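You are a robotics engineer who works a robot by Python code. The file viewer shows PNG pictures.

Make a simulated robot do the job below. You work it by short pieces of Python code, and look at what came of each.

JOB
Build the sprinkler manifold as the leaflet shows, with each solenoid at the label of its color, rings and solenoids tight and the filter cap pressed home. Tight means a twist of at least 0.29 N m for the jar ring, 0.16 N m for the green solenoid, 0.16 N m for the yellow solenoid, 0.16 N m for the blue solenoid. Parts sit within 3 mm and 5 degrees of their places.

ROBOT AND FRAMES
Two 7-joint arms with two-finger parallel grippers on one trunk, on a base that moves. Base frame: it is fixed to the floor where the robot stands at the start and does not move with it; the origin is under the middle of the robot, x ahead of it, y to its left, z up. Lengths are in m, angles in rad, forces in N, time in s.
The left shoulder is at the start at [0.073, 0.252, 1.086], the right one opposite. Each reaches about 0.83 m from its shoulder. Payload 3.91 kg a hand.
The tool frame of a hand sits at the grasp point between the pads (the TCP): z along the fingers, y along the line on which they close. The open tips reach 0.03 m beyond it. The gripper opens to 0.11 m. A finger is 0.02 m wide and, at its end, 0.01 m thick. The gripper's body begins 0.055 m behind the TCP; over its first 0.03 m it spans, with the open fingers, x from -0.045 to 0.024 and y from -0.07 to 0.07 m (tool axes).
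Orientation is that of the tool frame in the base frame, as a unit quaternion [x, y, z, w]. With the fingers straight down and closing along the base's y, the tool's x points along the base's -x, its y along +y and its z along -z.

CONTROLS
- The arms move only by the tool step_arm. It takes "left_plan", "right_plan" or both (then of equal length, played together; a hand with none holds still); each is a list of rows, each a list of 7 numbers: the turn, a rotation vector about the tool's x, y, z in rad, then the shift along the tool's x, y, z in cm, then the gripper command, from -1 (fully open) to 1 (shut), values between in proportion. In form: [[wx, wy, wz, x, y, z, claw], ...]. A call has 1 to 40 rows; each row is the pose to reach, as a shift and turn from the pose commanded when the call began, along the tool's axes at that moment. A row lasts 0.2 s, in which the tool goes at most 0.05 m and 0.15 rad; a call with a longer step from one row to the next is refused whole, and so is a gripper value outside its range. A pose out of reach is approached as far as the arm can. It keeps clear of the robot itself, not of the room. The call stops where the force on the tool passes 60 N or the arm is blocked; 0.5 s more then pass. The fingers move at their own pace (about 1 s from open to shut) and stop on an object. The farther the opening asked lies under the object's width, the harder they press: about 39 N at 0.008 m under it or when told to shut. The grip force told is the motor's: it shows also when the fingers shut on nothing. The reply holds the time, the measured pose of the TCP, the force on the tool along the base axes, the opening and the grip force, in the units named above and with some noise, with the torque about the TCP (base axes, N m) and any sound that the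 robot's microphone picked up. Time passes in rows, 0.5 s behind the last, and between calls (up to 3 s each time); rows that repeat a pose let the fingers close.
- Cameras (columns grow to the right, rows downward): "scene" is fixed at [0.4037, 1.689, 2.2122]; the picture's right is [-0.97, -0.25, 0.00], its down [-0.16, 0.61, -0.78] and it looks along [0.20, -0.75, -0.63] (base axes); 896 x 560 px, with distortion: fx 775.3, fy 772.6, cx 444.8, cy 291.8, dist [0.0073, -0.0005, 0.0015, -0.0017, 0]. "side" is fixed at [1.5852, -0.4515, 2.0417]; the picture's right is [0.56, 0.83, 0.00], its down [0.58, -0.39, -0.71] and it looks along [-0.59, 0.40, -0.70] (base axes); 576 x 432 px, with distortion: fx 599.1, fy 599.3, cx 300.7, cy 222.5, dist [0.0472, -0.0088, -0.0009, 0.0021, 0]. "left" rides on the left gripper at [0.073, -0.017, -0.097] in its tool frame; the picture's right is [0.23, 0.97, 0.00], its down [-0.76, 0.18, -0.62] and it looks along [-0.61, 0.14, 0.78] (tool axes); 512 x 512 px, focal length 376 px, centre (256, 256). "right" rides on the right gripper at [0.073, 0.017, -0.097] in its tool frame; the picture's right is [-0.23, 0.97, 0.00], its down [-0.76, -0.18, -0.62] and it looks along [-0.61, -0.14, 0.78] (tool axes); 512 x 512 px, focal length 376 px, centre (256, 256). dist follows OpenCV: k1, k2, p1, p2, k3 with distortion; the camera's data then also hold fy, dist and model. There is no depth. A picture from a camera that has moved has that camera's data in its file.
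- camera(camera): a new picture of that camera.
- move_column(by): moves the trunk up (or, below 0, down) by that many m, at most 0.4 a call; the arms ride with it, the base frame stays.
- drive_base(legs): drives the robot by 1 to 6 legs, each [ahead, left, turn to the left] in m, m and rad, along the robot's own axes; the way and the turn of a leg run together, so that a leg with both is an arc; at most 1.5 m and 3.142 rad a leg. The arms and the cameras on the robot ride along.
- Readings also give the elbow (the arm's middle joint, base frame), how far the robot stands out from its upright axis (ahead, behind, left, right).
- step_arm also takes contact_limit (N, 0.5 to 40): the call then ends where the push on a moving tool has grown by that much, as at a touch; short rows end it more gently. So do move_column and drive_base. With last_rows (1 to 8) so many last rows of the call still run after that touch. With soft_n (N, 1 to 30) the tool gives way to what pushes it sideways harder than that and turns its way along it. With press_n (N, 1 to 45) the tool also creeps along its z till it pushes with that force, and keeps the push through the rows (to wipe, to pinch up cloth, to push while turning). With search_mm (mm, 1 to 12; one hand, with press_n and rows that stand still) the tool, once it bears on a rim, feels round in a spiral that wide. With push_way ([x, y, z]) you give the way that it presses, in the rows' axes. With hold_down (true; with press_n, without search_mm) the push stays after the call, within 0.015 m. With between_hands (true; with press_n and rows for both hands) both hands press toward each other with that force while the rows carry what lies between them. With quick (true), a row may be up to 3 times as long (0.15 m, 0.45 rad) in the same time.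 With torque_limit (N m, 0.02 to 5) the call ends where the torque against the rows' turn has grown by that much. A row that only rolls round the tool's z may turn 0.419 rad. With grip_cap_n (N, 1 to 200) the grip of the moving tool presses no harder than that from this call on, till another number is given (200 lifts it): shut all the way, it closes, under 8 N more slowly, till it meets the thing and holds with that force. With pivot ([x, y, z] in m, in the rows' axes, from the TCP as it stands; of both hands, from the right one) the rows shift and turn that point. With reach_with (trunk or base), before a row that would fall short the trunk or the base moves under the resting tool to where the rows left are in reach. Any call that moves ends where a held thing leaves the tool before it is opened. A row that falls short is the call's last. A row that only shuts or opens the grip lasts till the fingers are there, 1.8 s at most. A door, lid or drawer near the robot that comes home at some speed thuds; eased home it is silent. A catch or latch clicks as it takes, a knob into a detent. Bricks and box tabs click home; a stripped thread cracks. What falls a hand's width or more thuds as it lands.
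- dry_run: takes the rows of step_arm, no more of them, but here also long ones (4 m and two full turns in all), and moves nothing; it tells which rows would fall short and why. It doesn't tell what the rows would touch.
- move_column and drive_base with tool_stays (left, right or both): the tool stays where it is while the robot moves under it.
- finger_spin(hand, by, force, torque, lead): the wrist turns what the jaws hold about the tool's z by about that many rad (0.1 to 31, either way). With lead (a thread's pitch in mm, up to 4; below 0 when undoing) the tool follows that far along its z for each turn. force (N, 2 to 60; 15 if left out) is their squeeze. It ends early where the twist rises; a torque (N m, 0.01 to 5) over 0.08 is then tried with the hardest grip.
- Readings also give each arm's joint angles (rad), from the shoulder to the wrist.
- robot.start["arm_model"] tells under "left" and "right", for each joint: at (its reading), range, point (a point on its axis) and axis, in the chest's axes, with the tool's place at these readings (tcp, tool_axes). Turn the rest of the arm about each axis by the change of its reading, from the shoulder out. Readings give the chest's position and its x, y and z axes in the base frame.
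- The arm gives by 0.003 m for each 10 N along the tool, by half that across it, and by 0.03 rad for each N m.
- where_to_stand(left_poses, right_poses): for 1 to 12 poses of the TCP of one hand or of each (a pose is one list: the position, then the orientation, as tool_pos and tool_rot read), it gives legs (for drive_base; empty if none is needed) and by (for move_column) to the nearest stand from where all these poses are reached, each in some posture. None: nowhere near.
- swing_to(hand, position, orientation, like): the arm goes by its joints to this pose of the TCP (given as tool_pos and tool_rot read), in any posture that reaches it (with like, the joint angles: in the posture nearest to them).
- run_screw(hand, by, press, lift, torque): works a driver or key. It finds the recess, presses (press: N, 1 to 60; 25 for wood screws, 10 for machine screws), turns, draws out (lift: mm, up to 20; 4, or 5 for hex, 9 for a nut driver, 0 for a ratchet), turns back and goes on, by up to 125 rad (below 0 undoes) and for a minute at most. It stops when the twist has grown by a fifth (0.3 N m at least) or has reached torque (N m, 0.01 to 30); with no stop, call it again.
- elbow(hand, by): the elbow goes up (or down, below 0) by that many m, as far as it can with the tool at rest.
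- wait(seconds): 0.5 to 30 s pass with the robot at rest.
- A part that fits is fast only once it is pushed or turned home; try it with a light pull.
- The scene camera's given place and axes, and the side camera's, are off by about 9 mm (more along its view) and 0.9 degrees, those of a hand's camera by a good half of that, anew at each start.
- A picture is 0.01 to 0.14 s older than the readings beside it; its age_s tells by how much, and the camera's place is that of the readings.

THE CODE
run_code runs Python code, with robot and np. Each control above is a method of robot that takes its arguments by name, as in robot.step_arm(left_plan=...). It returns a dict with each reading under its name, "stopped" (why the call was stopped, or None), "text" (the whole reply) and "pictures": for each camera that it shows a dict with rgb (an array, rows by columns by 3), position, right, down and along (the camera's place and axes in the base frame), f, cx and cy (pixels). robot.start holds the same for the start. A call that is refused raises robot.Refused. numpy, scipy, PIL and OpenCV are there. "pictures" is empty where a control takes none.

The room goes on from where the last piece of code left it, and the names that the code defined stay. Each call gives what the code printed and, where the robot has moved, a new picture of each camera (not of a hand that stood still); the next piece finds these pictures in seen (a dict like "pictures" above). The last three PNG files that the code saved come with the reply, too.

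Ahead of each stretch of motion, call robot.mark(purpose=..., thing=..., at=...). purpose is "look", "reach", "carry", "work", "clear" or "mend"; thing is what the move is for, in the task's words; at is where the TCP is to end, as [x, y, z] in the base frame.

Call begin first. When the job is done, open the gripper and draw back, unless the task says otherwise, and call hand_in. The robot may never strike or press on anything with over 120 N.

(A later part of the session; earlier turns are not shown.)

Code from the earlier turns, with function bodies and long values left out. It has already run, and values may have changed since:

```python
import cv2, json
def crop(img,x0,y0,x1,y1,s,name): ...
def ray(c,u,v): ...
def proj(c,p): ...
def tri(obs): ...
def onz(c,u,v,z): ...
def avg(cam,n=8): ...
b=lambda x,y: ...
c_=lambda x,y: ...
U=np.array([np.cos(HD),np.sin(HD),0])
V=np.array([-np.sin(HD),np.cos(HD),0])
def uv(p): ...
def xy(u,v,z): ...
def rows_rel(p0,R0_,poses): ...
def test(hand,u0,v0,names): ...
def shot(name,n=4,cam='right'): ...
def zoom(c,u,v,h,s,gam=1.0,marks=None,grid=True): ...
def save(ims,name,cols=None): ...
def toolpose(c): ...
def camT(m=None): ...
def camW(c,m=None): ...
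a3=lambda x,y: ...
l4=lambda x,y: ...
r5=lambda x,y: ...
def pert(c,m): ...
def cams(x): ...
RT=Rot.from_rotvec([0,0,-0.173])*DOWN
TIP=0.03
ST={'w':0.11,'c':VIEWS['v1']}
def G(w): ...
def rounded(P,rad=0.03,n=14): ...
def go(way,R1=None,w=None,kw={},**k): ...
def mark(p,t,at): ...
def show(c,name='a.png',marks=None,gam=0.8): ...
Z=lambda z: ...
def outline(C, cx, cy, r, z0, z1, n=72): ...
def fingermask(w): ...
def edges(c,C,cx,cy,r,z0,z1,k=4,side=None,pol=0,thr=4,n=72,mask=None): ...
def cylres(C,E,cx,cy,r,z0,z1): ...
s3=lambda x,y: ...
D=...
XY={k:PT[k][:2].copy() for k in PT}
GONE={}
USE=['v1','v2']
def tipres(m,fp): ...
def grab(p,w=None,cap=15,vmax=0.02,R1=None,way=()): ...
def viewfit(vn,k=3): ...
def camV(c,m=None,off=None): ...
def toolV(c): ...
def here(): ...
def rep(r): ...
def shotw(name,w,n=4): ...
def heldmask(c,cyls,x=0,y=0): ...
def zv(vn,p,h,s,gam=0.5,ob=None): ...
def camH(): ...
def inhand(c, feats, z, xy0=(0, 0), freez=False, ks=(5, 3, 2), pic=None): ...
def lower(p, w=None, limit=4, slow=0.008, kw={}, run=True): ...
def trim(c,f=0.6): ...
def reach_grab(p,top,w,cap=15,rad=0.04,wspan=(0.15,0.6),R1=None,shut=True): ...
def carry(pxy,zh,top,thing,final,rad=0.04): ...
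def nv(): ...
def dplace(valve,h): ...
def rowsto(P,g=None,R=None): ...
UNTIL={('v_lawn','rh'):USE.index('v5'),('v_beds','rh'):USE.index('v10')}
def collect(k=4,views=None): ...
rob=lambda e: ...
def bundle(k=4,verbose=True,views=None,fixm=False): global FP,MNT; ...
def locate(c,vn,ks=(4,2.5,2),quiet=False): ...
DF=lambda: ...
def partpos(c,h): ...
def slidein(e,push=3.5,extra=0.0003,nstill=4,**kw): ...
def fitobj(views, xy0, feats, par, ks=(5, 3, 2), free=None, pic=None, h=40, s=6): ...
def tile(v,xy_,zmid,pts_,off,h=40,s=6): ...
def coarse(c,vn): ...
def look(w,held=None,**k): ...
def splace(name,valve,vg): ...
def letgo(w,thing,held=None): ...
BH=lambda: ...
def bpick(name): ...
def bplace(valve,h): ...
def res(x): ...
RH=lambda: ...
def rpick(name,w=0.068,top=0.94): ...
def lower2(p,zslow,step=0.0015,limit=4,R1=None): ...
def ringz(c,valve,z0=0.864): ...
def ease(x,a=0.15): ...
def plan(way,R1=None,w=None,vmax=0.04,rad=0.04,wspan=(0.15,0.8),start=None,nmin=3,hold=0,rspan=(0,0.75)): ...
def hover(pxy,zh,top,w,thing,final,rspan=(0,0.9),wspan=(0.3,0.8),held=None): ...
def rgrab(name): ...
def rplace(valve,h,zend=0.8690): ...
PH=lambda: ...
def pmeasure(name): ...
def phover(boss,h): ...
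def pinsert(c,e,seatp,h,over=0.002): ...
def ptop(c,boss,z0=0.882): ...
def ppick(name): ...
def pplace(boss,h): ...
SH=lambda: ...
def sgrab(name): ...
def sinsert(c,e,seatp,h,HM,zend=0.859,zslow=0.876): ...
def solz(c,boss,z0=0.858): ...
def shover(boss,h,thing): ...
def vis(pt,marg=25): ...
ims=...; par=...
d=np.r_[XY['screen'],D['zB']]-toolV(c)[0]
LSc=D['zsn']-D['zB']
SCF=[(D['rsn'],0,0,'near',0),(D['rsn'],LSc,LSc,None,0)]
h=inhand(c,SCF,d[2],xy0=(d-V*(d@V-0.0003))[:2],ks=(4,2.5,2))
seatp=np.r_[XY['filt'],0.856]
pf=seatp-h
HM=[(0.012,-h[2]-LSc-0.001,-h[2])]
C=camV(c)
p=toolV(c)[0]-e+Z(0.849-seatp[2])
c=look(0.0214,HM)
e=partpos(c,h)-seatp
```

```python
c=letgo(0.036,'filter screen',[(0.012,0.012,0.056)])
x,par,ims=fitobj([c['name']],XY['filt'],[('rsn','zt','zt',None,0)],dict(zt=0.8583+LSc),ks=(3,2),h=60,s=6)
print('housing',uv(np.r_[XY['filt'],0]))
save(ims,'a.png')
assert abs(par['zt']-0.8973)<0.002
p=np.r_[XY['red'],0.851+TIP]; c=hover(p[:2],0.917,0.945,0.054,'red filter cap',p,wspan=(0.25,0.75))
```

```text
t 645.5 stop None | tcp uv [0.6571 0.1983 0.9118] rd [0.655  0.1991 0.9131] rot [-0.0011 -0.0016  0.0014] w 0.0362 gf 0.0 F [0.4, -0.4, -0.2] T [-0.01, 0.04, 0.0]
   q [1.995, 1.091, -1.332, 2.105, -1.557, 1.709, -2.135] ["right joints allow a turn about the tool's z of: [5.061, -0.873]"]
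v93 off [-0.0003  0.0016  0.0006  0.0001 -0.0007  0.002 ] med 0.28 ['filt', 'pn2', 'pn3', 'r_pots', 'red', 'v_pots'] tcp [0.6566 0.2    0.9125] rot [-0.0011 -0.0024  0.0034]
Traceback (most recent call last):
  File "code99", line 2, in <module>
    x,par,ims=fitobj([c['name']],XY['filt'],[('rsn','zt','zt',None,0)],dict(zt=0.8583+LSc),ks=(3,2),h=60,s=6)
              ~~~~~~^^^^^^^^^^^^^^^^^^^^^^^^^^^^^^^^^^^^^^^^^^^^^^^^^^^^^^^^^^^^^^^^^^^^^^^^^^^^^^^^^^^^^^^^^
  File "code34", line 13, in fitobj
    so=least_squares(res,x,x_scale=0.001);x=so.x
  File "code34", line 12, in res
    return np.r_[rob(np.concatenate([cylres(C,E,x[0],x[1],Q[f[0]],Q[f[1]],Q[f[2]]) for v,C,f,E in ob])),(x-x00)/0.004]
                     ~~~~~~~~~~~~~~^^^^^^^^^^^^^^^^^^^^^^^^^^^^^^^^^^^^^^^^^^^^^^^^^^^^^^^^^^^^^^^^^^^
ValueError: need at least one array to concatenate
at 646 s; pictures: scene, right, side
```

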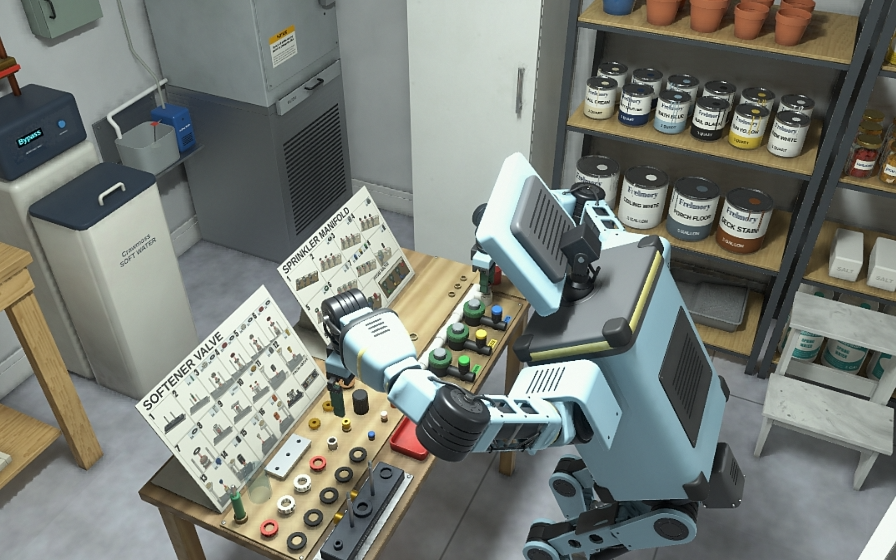

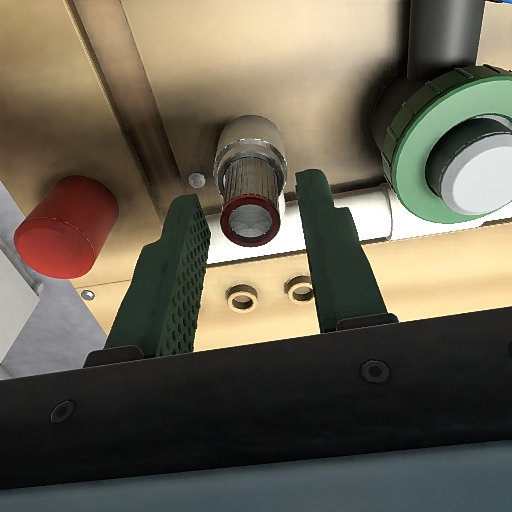

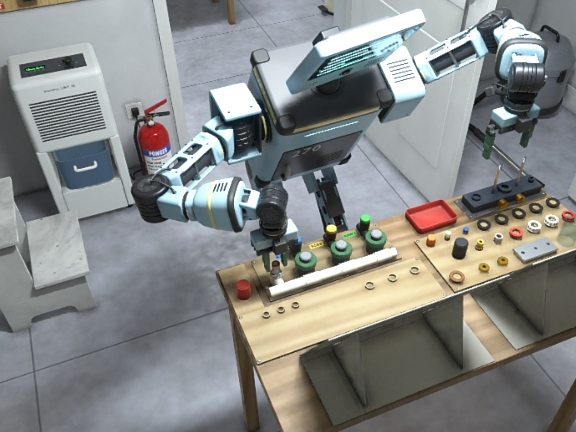

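```python
hs=inhand(c,SCF[1:],h[2],xy0=h[:2],ks=(2.5,2),freez=True)
print('screen bottom - seat',uv(partpos(c,hs)-np.r_[XY['filt'],0.8585]))
assert np.linalg.norm(hs-h)<0.002
p=np.r_[XY['red'],0.851+TIP]; c=hover(p[:2],0.917,0.945,0.054,'red filter cap',p,wspan=(0.25,0.75))
```

```text
in hand uvz [-0.0023  0.0006 -0.053 ] n [86] med 0.11
screen bottom - seat [-0.0009  0.      0.001 ]
t 647.1 stop None | tcp uv [0.6677 0.1029 0.916 ] rd [0.6677 0.1032 0.916 ] rot [ 0.0026 -0.0033  0.002 ] w 0.0542 gf 0.0 F [0.0, 0.2, 0.0] T [0.01, -0.02, 0.02]
   q [1.958, 1.274, -1.283, 1.981, -1.562, 1.705, -2.442] ["right joints allow a turn about the tool's z of: [5.411, -0.524]"]
elbow [0.3938, -0.15, 1.0641] quat [0.085, 0.996, 0.001, 0.002]
v94 off [0.0006 0.0019 0.0004 0.0008 0.0004 0.001 ] med 0.23 ['filt', 'pn1', 'pn3', 'red'] tcp [0.6679 0.105  0.9164] rot [ 0.0034 -0.0028  0.003 ]
at 647 s; pictures: scene, right, side
```

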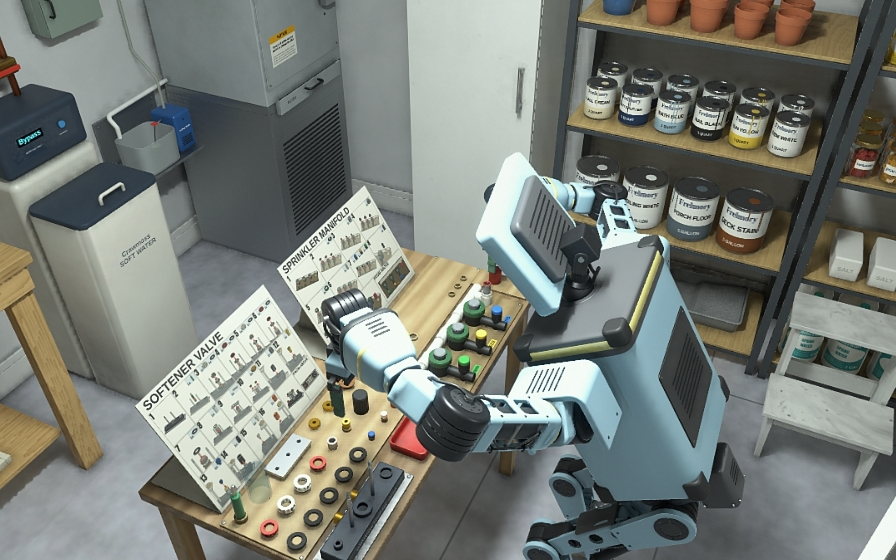

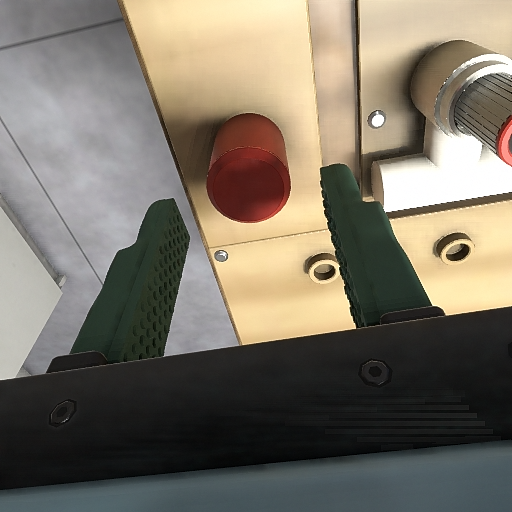

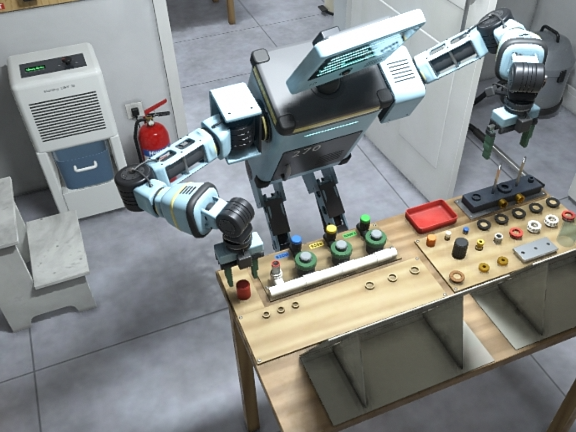

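```python
p=np.r_[XY['red'],0.851+TIP]+0.0003*U
r=grab(p,cap=38);ST['Rc']=RT;GONE['red']=len(USE)
LC=D['zcp']-D['zB'];LC1=D['zcp1']-D['zB']
c=look(0.035,[(0.019,0.004,0.052)]);d=np.r_[XY['red'],D['zB']]-toolV(c)[0];print('expected',uv(d))
CF=[(D['rcp'],0,0,'near',0),(D['rcp'],LC1,LC1,None,0),(D['rcp2'],LC,LC,'near',0)]
h=inhand(c,CF,d[2],xy0=(d-V*(d@V-0.0003))[:2],ks=(4,2.5,2));h2=inhand(c,CF,d[2],xy0=h[:2],ks=(2,),freez=True)
save([zoom(c,251,205,80,5,0.6,[outline(camH(),h[0],h[1],f[0],h[2]+f[1],h[2]+f[2],36)[0] for f in CF])],'a.png')
```

```text
t 649.0 stop None | tcp uv [0.6686 0.101  0.8817] rd [0.6678 0.1017 0.8813] rot [ 0.0021 -0.005   0.0008] w 0.0348 gf 38.8 F [0.0, 1.2, 1.3] T [0.02, -0.01, 0.0]
   q [1.888, 1.281, -1.311, 1.981, -1.616, 1.627, -2.452] ["right joints allow a turn about the tool's z of: [5.411, -0.524]"]
v95 off [ 0.0002  0.0021  0.0001  0.0006 -0.      0.0007] med 0.15 ['filt', 'pn2', 'pn3'] tcp [0.6684 0.1032 0.8817] rot [ 0.0027 -0.005   0.0015]
expected [-0.0007  0.0011 -0.0502]
in hand uvz [-0.0013  0.0003 -0.0502] n [38, 51, 33] med 0.28
in hand uvz [-0.001   0.0003 -0.0506] n [38, 51, 33] med 0.23
at 649 s; pictures: scene, right, side, a.png
```

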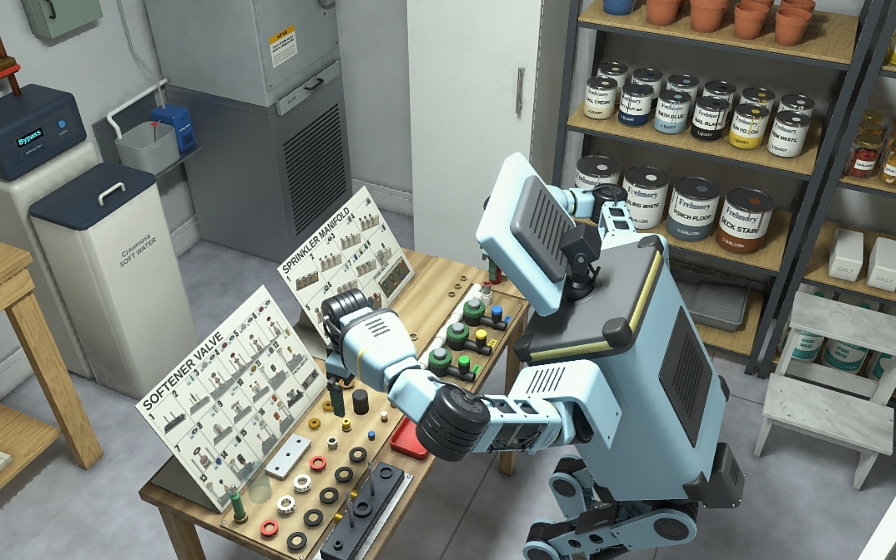

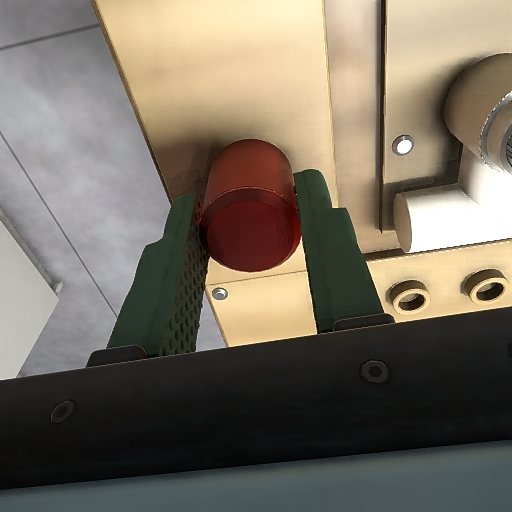

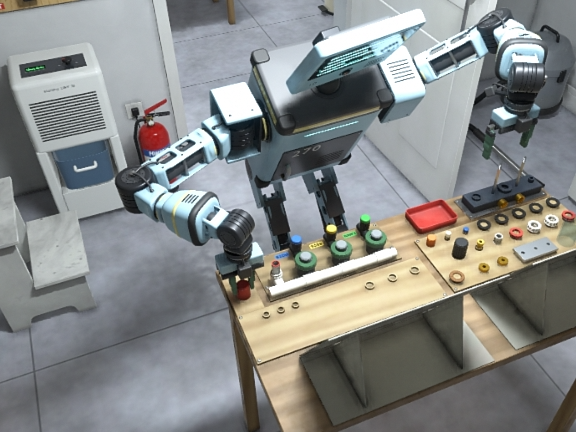

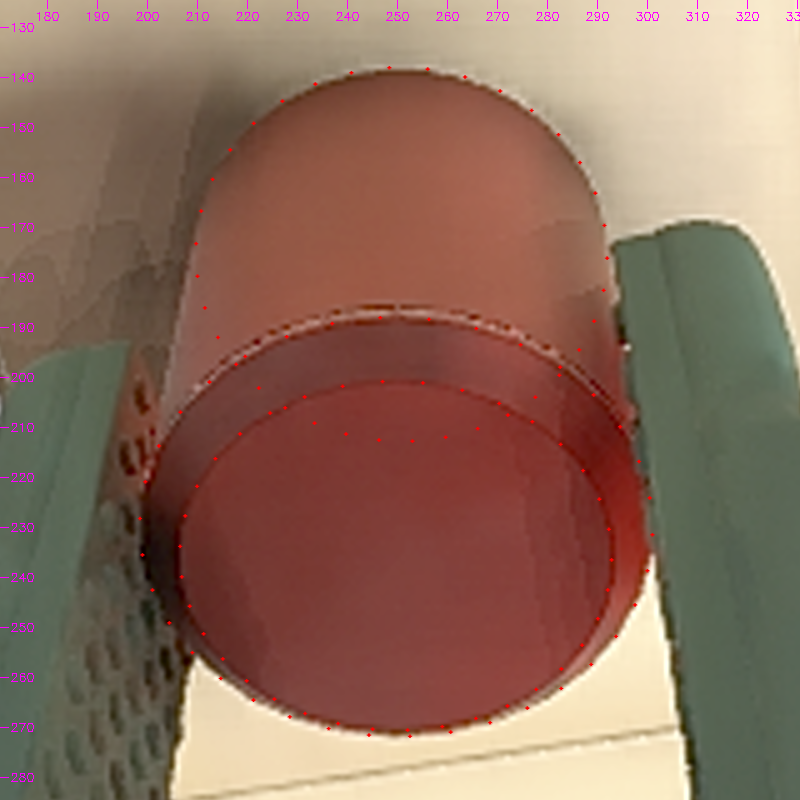

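```python
h=(h+h2)/2
seatp=np.r_[XY['filt'],0.8585];pf=seatp-h
carry(pf[:2],0.906-h[2],0.918-h[2],'red filter cap',pf,rad=0.035)
HM=[(0.019,-h[2]-LC-0.001,-h[2])]
c=look(0.035,HM);e=partpos(c,h)-seatp;print('part - seat',uv(e))
inhand(c,CF,h[2],xy0=h[:2],ks=(2.5,2))
C=camV(c)
save([zoom(c,251,145,70,6,0.8,[outline(C,*XY['filt'],D['rfb'],D['zfs'],D['zfs'],36)[0],outline(C,*XY['filt'],D['rfn'],D['zfn'],D['zfn'],36)[0],outline(C,*XY['filt'],D['rfb'],D['zM'],D['zM'],36)[0]])],'a.png')
```

```text
t 650.9 stop None | tcp uv [0.6564 0.1986 0.9564] rd [0.6565 0.1981 0.9564] rot [ 0.0032 -0.0038  0.0009] w 0.0348 gf 39.2 F [-0.4, 0.7, 0.1] T [-0.01, 0.04, 0.02]
   q [2.086, 1.073, -1.274, 2.08, -1.459, 1.805, -2.124] ["right joints allow a turn about the tool's z of: [5.061, -0.873]"]
v96 off [-0.      0.0009 -0.0002  0.0005 -0.      0.0003] med 0.25 ['filt', 'r_pots', 'v_pots'] tcp [0.6561 0.1996 0.9562] rot [ 0.0037 -0.0038  0.0012]
part - seat [-0.0003 -0.0005  0.0473]
in hand uvz [-0.0011  0.0004 -0.0504] n [38, 49, 33] med 0.18
at 651 s; pictures: scene, right, side, a.png
```

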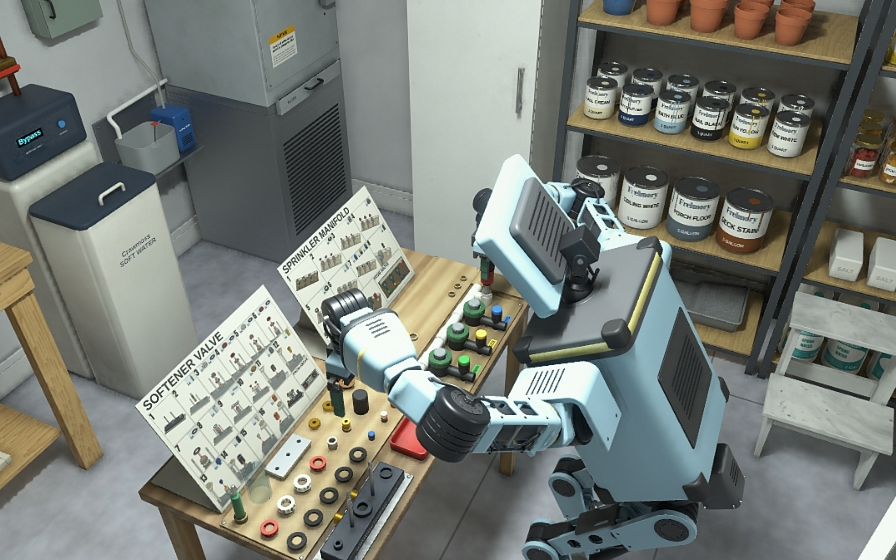

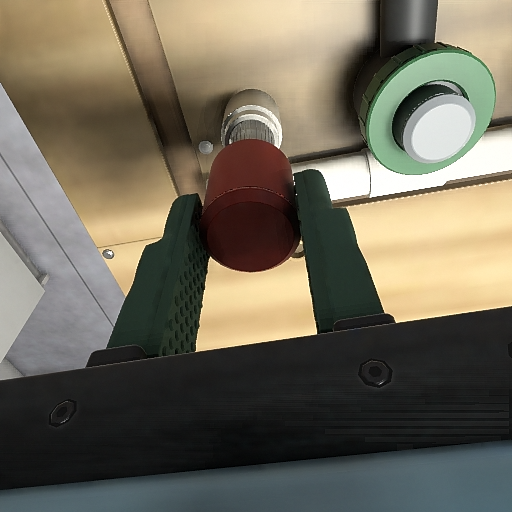

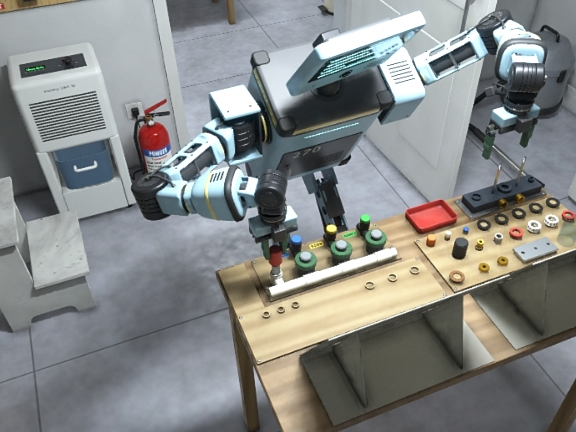

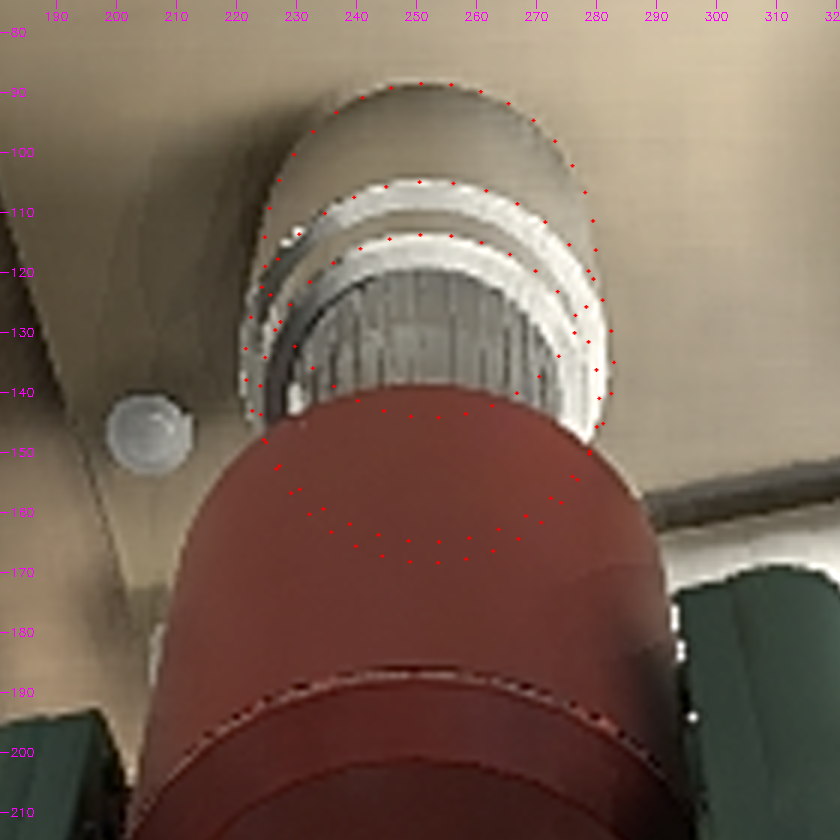

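```python
p=toolV(c)[0]-e+Z(0.8575-seatp[2])
r=lower2(p,0.870-h[2],step=0.002,limit=4)
c=look(0.035,HM);e=partpos(c,h)-seatp;print('part - seat',uv(e),'bottom z',e[2]+seatp[2])
inhand(c,CF,h[2],xy0=h[:2],ks=(2.5,2))
print(r['text'])
save([zoom(c,251,175,70,6,0.7)],'a.png')
```

```text
t 654.4 stop None | tcp uv [0.6573 0.1986 0.9092] rd [0.6566 0.1981 0.9081] rot [-0.0016 -0.0036  0.0011] w 0.0348 gf 39.7 F [0.1, -0.5, 1.3] T [0.01, 0.04, 0.0]
   q [1.988, 1.087, -1.312, 2.107, -1.559, 1.719, -2.131] ["right joints allow a turn about the tool's z of: [5.061, -0.873]"]
v97 off [-0.0002  0.0018 -0.0001  0.0001 -0.0008  0.0014] med 0.23 ['filt', 'pn2', 'pn3', 'r_pots', 'v_pots'] tcp [0.6569 0.2005 0.9091] rot [-0.0014 -0.0043  0.0026]
part - seat [0.0005 0.0002 0.0003] bottom z 0.8587641899891784
in hand uvz [-0.0011  0.0003 -0.0504] n [37, 46, 31] med 0.23
t: 654.4
left_tool_pos: [0.8299, 0.707, 1.1037]
left_tool_rot: [0.087, 0.996, 0.0, 0.0]
left_ft_force: [-0.5, -0.1, 0.4]
left_mean force: [0.15, 0.36, -0.06]
left_torque: [0.01, 0.03, 0.0]
left_grip_width: 0.1097
left_gripper_force: 0.1
left_joint angles: [0.03, 2.253, 0.791, 1.676, 2.162, -1.637, 0.557]
left_elbow: [0.5859, 0.8926, 1.2574]
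right_tool_pos: [0.6818, 0.0739, 0.9081]
right_tool_rot: [0.086, 0.996, 0.0, 0.002]
right_ft_force: [0.1, -0.5, 1.3]
right_mean force: [-0.48, -0.32, 2.19]
right_torque: [0.01, 0.04, 0.0]
right_grip_width: 0.0348
right_gripper_force: 39.7
right_joint angles: [1.988, 1.087, -1.312, 2.107, -1.559, 1.719, -2.131]
right_elbow: [0.4553, -0.1326, 1.0535]
right joints allow a turn about the tool's z of: [5.061, -0.873]
trunk travel left (down, up): [-0.333, 0.181]
robot x, y, heading: [0.2945, 0.4386, -0.169]
stands out: [0.531, 0.31, 0.577, 0.604]
chest position: [0.3545, 0.4281, 1.0809]
chest axes: [[0.8377, -0.1455, -0.5264], [0.1712, 0.9852, 0.0], [0.5186, -0.0901, 0.8502]]
at 654 s; pictures: scene, right, side, a.png
```

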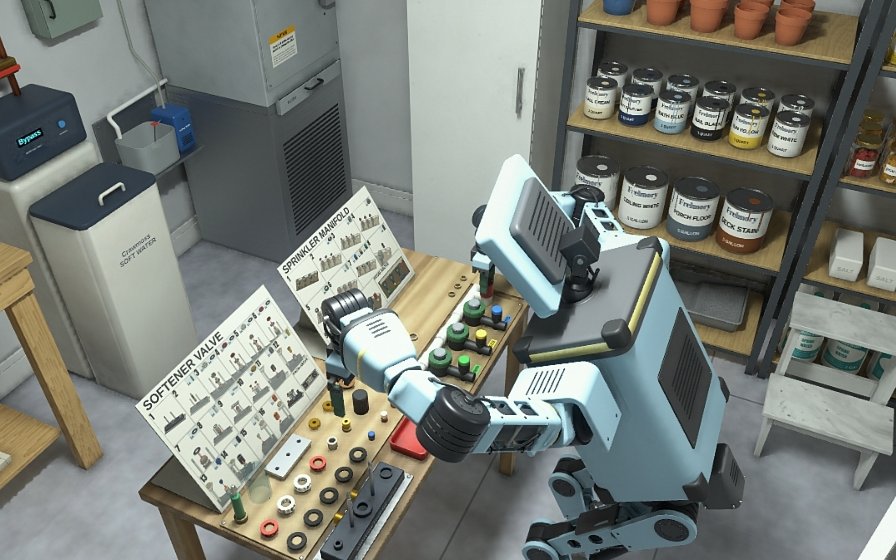

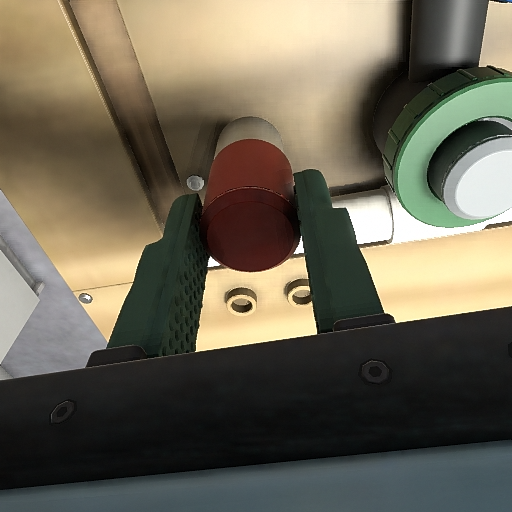

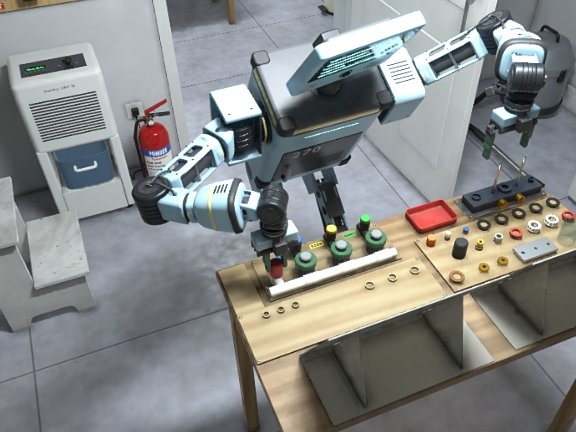

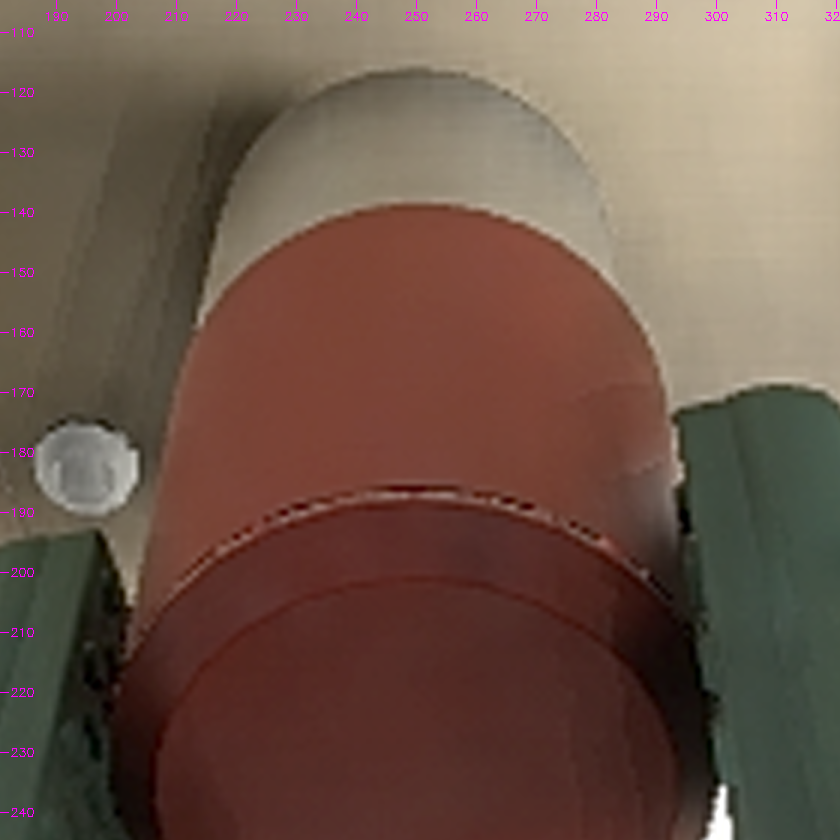

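```python
p0,_=here();mark('work','red filter cap',p0-Z(0.001))
r=robot.step_arm(right_plan=[[0,0,0,0,0,0,1.0]]*10,press_n=28);rep(r)
print('\n'.join(l for l in r['text'].split('\n') if not l.startswith('left')))
c=look(0.035,HM);h3=inhand(c,CF,h[2],xy0=h[:2],ks=(2.5,2));h4=inhand(c,CF,h[2],xy0=h[:2],ks=(2.5,2),freez=True)
e=partpos(c,h3)-seatp;print('part - seat',uv(e),'bottom z',e[2]+seatp[2])
```

```text
t 656.6 stop None | tcp uv [0.657 0.2   0.907] rd [0.6575 0.2004 0.9061] rot [-0.0056 -0.0135 -0.0015] w 0.0348 gf 39.1 F [-2.8, -4.4, 27.8] T [-0.05, 0.03, 0.02]
   q [1.977, 1.091, -1.311, 2.11, -1.574, 1.712, -2.131] ["right joints allow a turn about the tool's z of: [5.061, -0.873]", 'heard: snap']
t: 656.6
right_tool_pos: [0.6831, 0.076, 0.9061]
right_tool_rot: [0.088, 0.996, -0.002, 0.007]
right_ft_force: [-2.8, -4.4, 27.8]
right_mean force: [-2.06, -3.92, 24.05]
right_torque: [-0.05, 0.03, 0.02]
right_grip_width: 0.0348
right_gripper_force: 39.1
right_joint angles: [1.977, 1.091, -1.311, 2.11, -1.574, 1.712, -2.131]
right_elbow: [0.4511, -0.1341, 1.0524]
right joints allow a turn about the tool's z of: [5.061, -0.873]
trunk travel left (down, up): [-0.333, 0.181]
robot x, y, heading: [0.2945, 0.4386, -0.169]
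stands out: [0.529, 0.311, 0.577, 0.604]
chest position: [0.3518, 0.4292, 1.0797]
chest axes: [[0.8384, -0.1459, -0.5252], [0.1712, 0.9852, -0.0005], [0.5175, -0.0895, 0.851]]
heard: snap
v98 off [-0.0001  0.0006  0.0003 -0.0003 -0.0008  0.0013] med 0.28 ['filt', 'pn2', 'pn3', 'r_pots', 'v_pots'] tcp [0.6568 0.2007 0.9073] rot [-0.0059 -0.0143 -0.0002]
in hand uvz [-0.0007  0.0002 -0.0504] n [37, 14, 12] med 0.18
in hand uvz [-0.0014  0.0003 -0.0485] n [37, 26, 19] med 0.23
part - seat [ 0.0015  0.0001 -0.0015] bottom z 0.8569548148689013
at 657 s; pictures: scene, side
```

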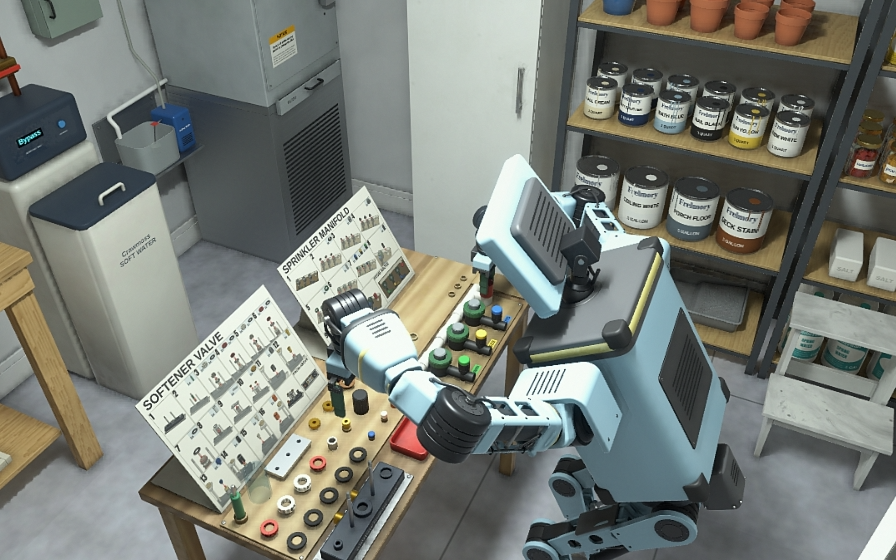

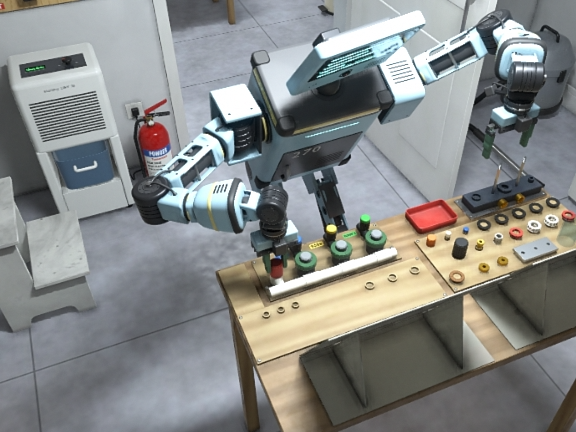

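```python
ST['Rc']=None
p0,_=here();pe=p0+Z(0.11);mark('clear','red filter cap',pe)
r=robot.step_arm(right_plan=[[0,0,0,0,0,0,G(0.056)]]);ST['w']=0.056;rep(r)
c=look(0.056);cn=c['name']
x,par,ims=fitobj([cn],XY['filt'],[('rcp2','zc2','zc2',None,0),('rcp','zc1','zc1',None,0),('rcp','zc0','zc0','near',0)],dict(zc0=0.8585,zc1=0.8585+LC1,zc2=0.8585+LC),ks=(3,2,2),h=80,s=4)
print('housing',uv(np.r_[XY['filt'],0]));save(ims,'a.png')
p0,R0=here();r=go([np.r_[p0[:2],pe[2]]],R1=R0,w=0.08,wspan=(0.5,1.0))
```

```text
t 658.0 stop None | tcp uv [0.6559 0.1989 0.9079] rd [0.656  0.1979 0.9075] rot [-0.0042 -0.0148  0.0003] w 0.0557 gf 0.0 F [0.1, -0.1, -0.3] T [0.0, -0.02, -0.01]
   q [1.977, 1.094, -1.306, 2.115, -1.573, 1.714, -2.128] ["right joints allow a turn about the tool's z of: [5.061, -0.873]"]
v99 off [ 0.0009  0.0007 -0.0001 -0.     -0.001   0.0011] med 0.21 ['filt', 'pn1', 'pn2', 'pn3', 'r_pots', 'v_pots'] tcp [0.6568 0.1998 0.9078] rot [-0.0042 -0.0158  0.0014]
[0.655  0.2001] {'zc0': 0.8606, 'zc1': 0.9006, 'zc2': 0.9041} med 0.18 n 144
housing [0.6554 0.2006 0.    ]
t 659.5 stop None | tcp uv [0.6592 0.201  1.004 ] rd [0.6586 0.2006 1.0053] rot [0.0031 0.0004 0.0006] w 0.0803 gf 0.1 F [-0.3, 0.0, -0.4] T [0.01, 0.01, 0.03]
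   q [2.225, 1.038, -1.292, 2.019, -1.36, 1.873, -2.121] ["right joints allow a turn about the tool's z of: [5.061, -0.873]"]
at 659 s; pictures: scene, right, side, a.png
```

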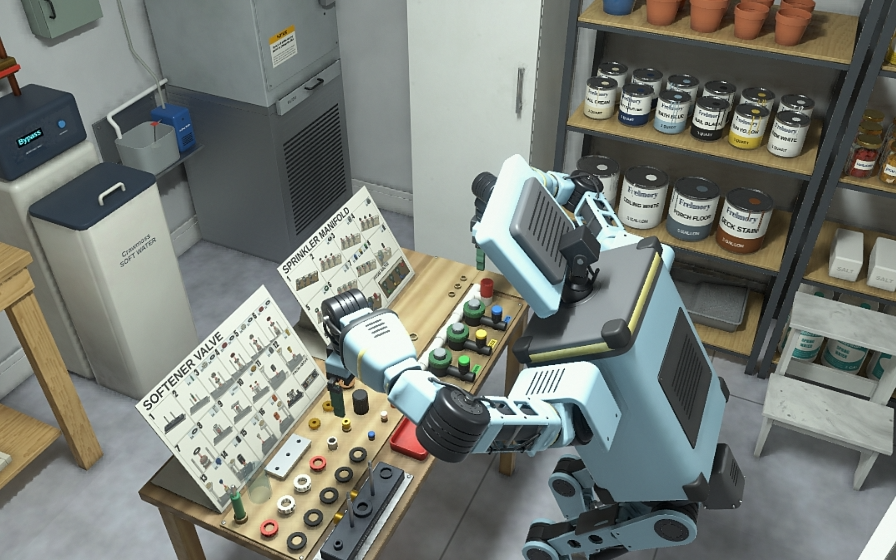

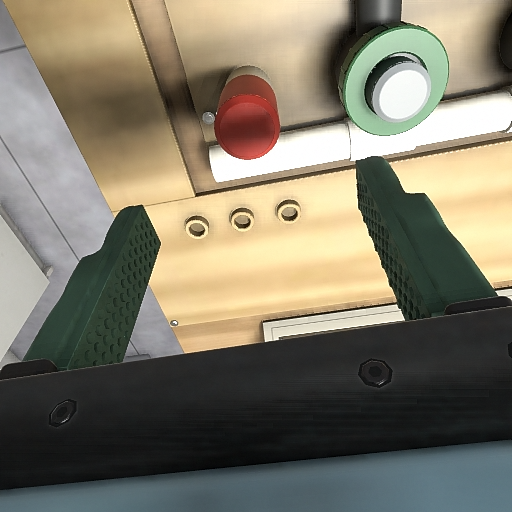

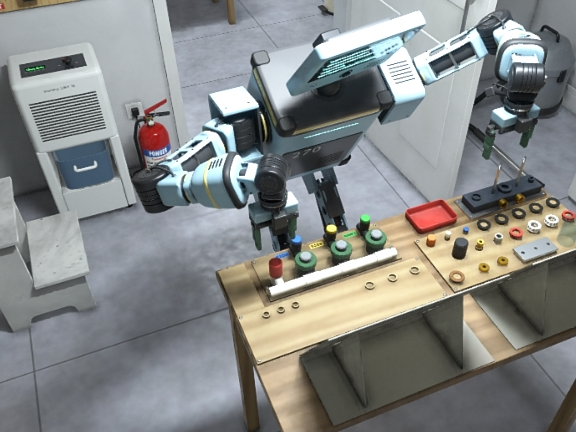

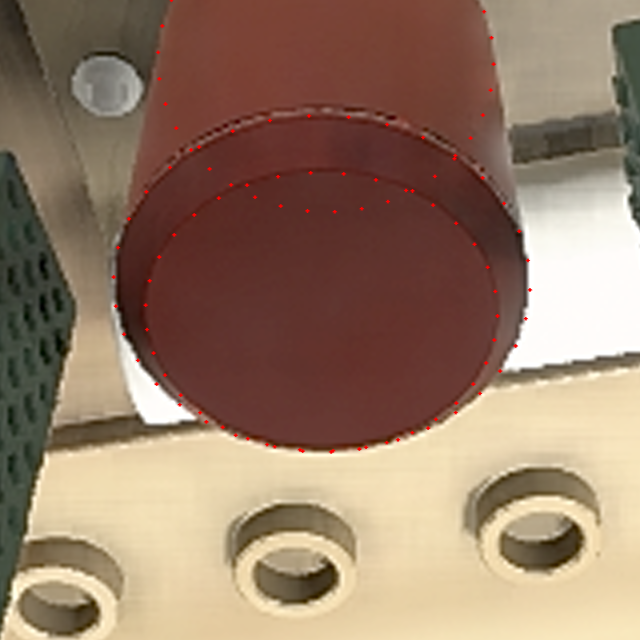

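```python
c=look(0.08);cn2=c['name']
x,par,ims=fitobj([cn,cn2],XY['filt'],[('rcp2','zc2','zc2',None,0),('rcp','zc1','zc1',None,0),('rcp','zc0','zc0','near',0)],dict(zc0=0.8585,zc1=0.8585+LC1,zc2=0.8585+LC),ks=(3,2,2),h=80,s=4)
print('expected',0.8585,0.8585+LC1,0.8585+LC)
save(ims,'a.png',2)
s1=robot.camera(camera='side')['pictures']['side']['rgb'];s0=robot.start['pictures']['side']['rgb']
k1=robot.camera(camera='scene')['pictures']['scene']['rgb'];k0=robot.start['pictures']['scene']['rgb']
from PIL import Image
f=lambda a,b,s:cv2.resize(np.ascontiguousarray(a[b[1]:b[3],b[0]:b[2]]),None,fx=s,fy=s,interpolation=cv2.INTER_CUBIC)
Image.fromarray(np.vstack([f(s0,(206,170,576,370),3),f(s1,(206,170,576,370),3)])).save('b.png')
Image.fromarray(np.hstack([f(k0,(130,180,540,560),1.7),f(k1,(130,180,540,560),1.7)])).save('c.png')
```

```text
v100 off [-0.0001  0.0007  0.0004  0.0003 -0.0006  0.0008] med 0.21 ['filt', 'pn1', 'pn2', 'pn3', 'r_pots', 'v_beds', 'v_pots'] tcp [0.6591 0.2018 1.0044] rot [ 0.0034 -0.0002  0.0013]
[0.6553 0.2   ] {'zc0': 0.8599, 'zc1': 0.9002, 'zc2': 0.9037} med 0.31 n 268
expected 0.8585 0.8996306541425351 0.9023829474303589
at 659 s; pictures: a.png, b.png, c.png
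```

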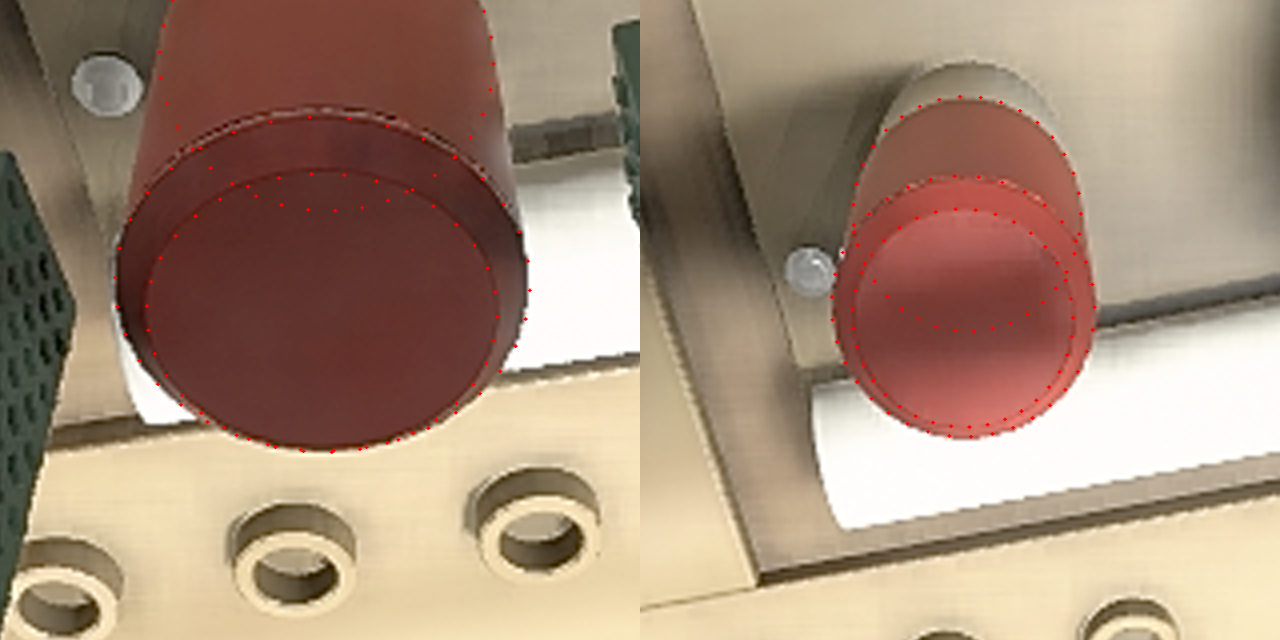

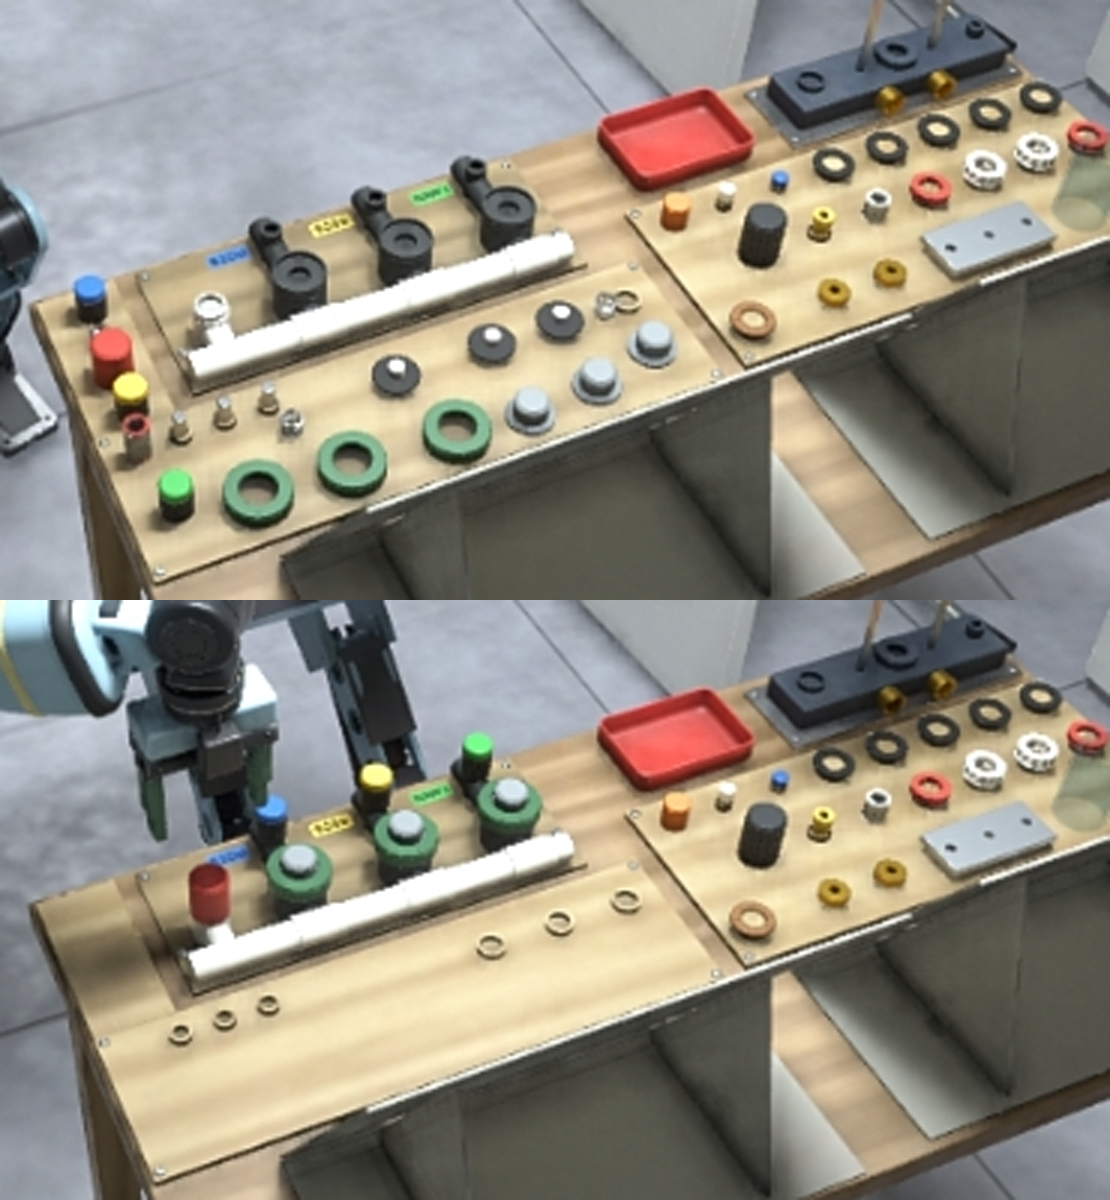

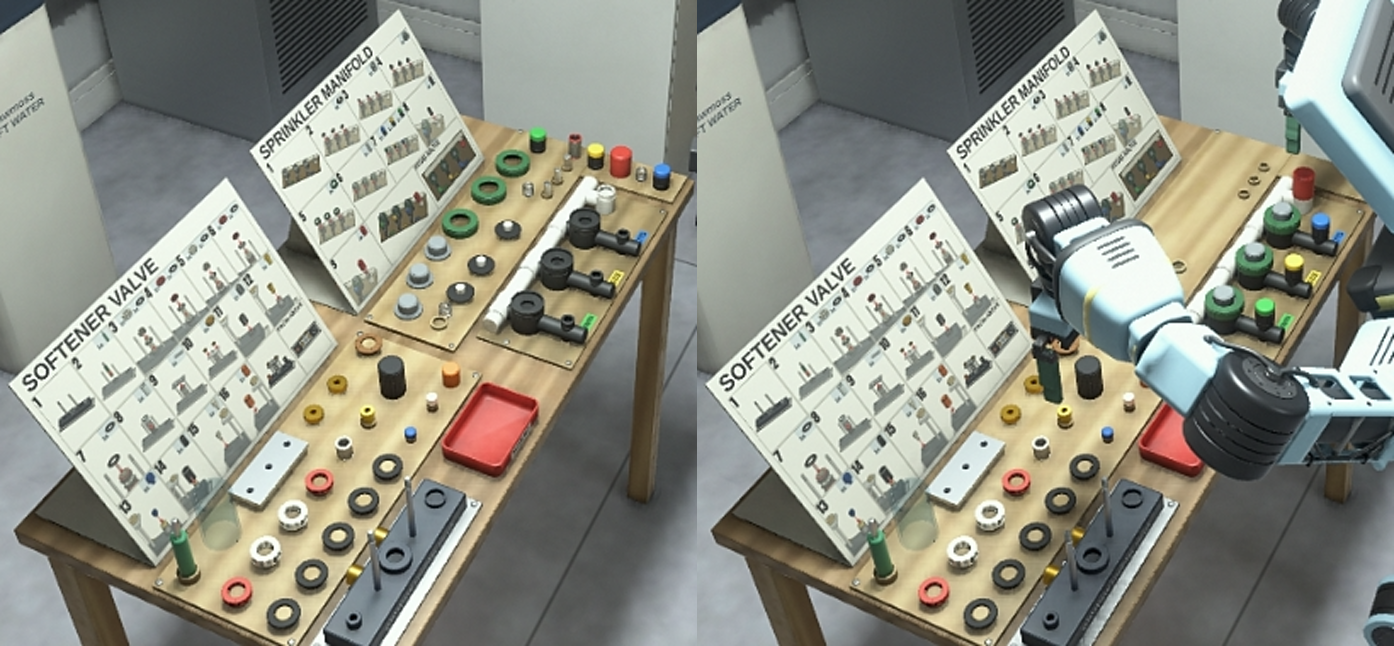

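Request:
hand_in()

```text
Handed in.
```

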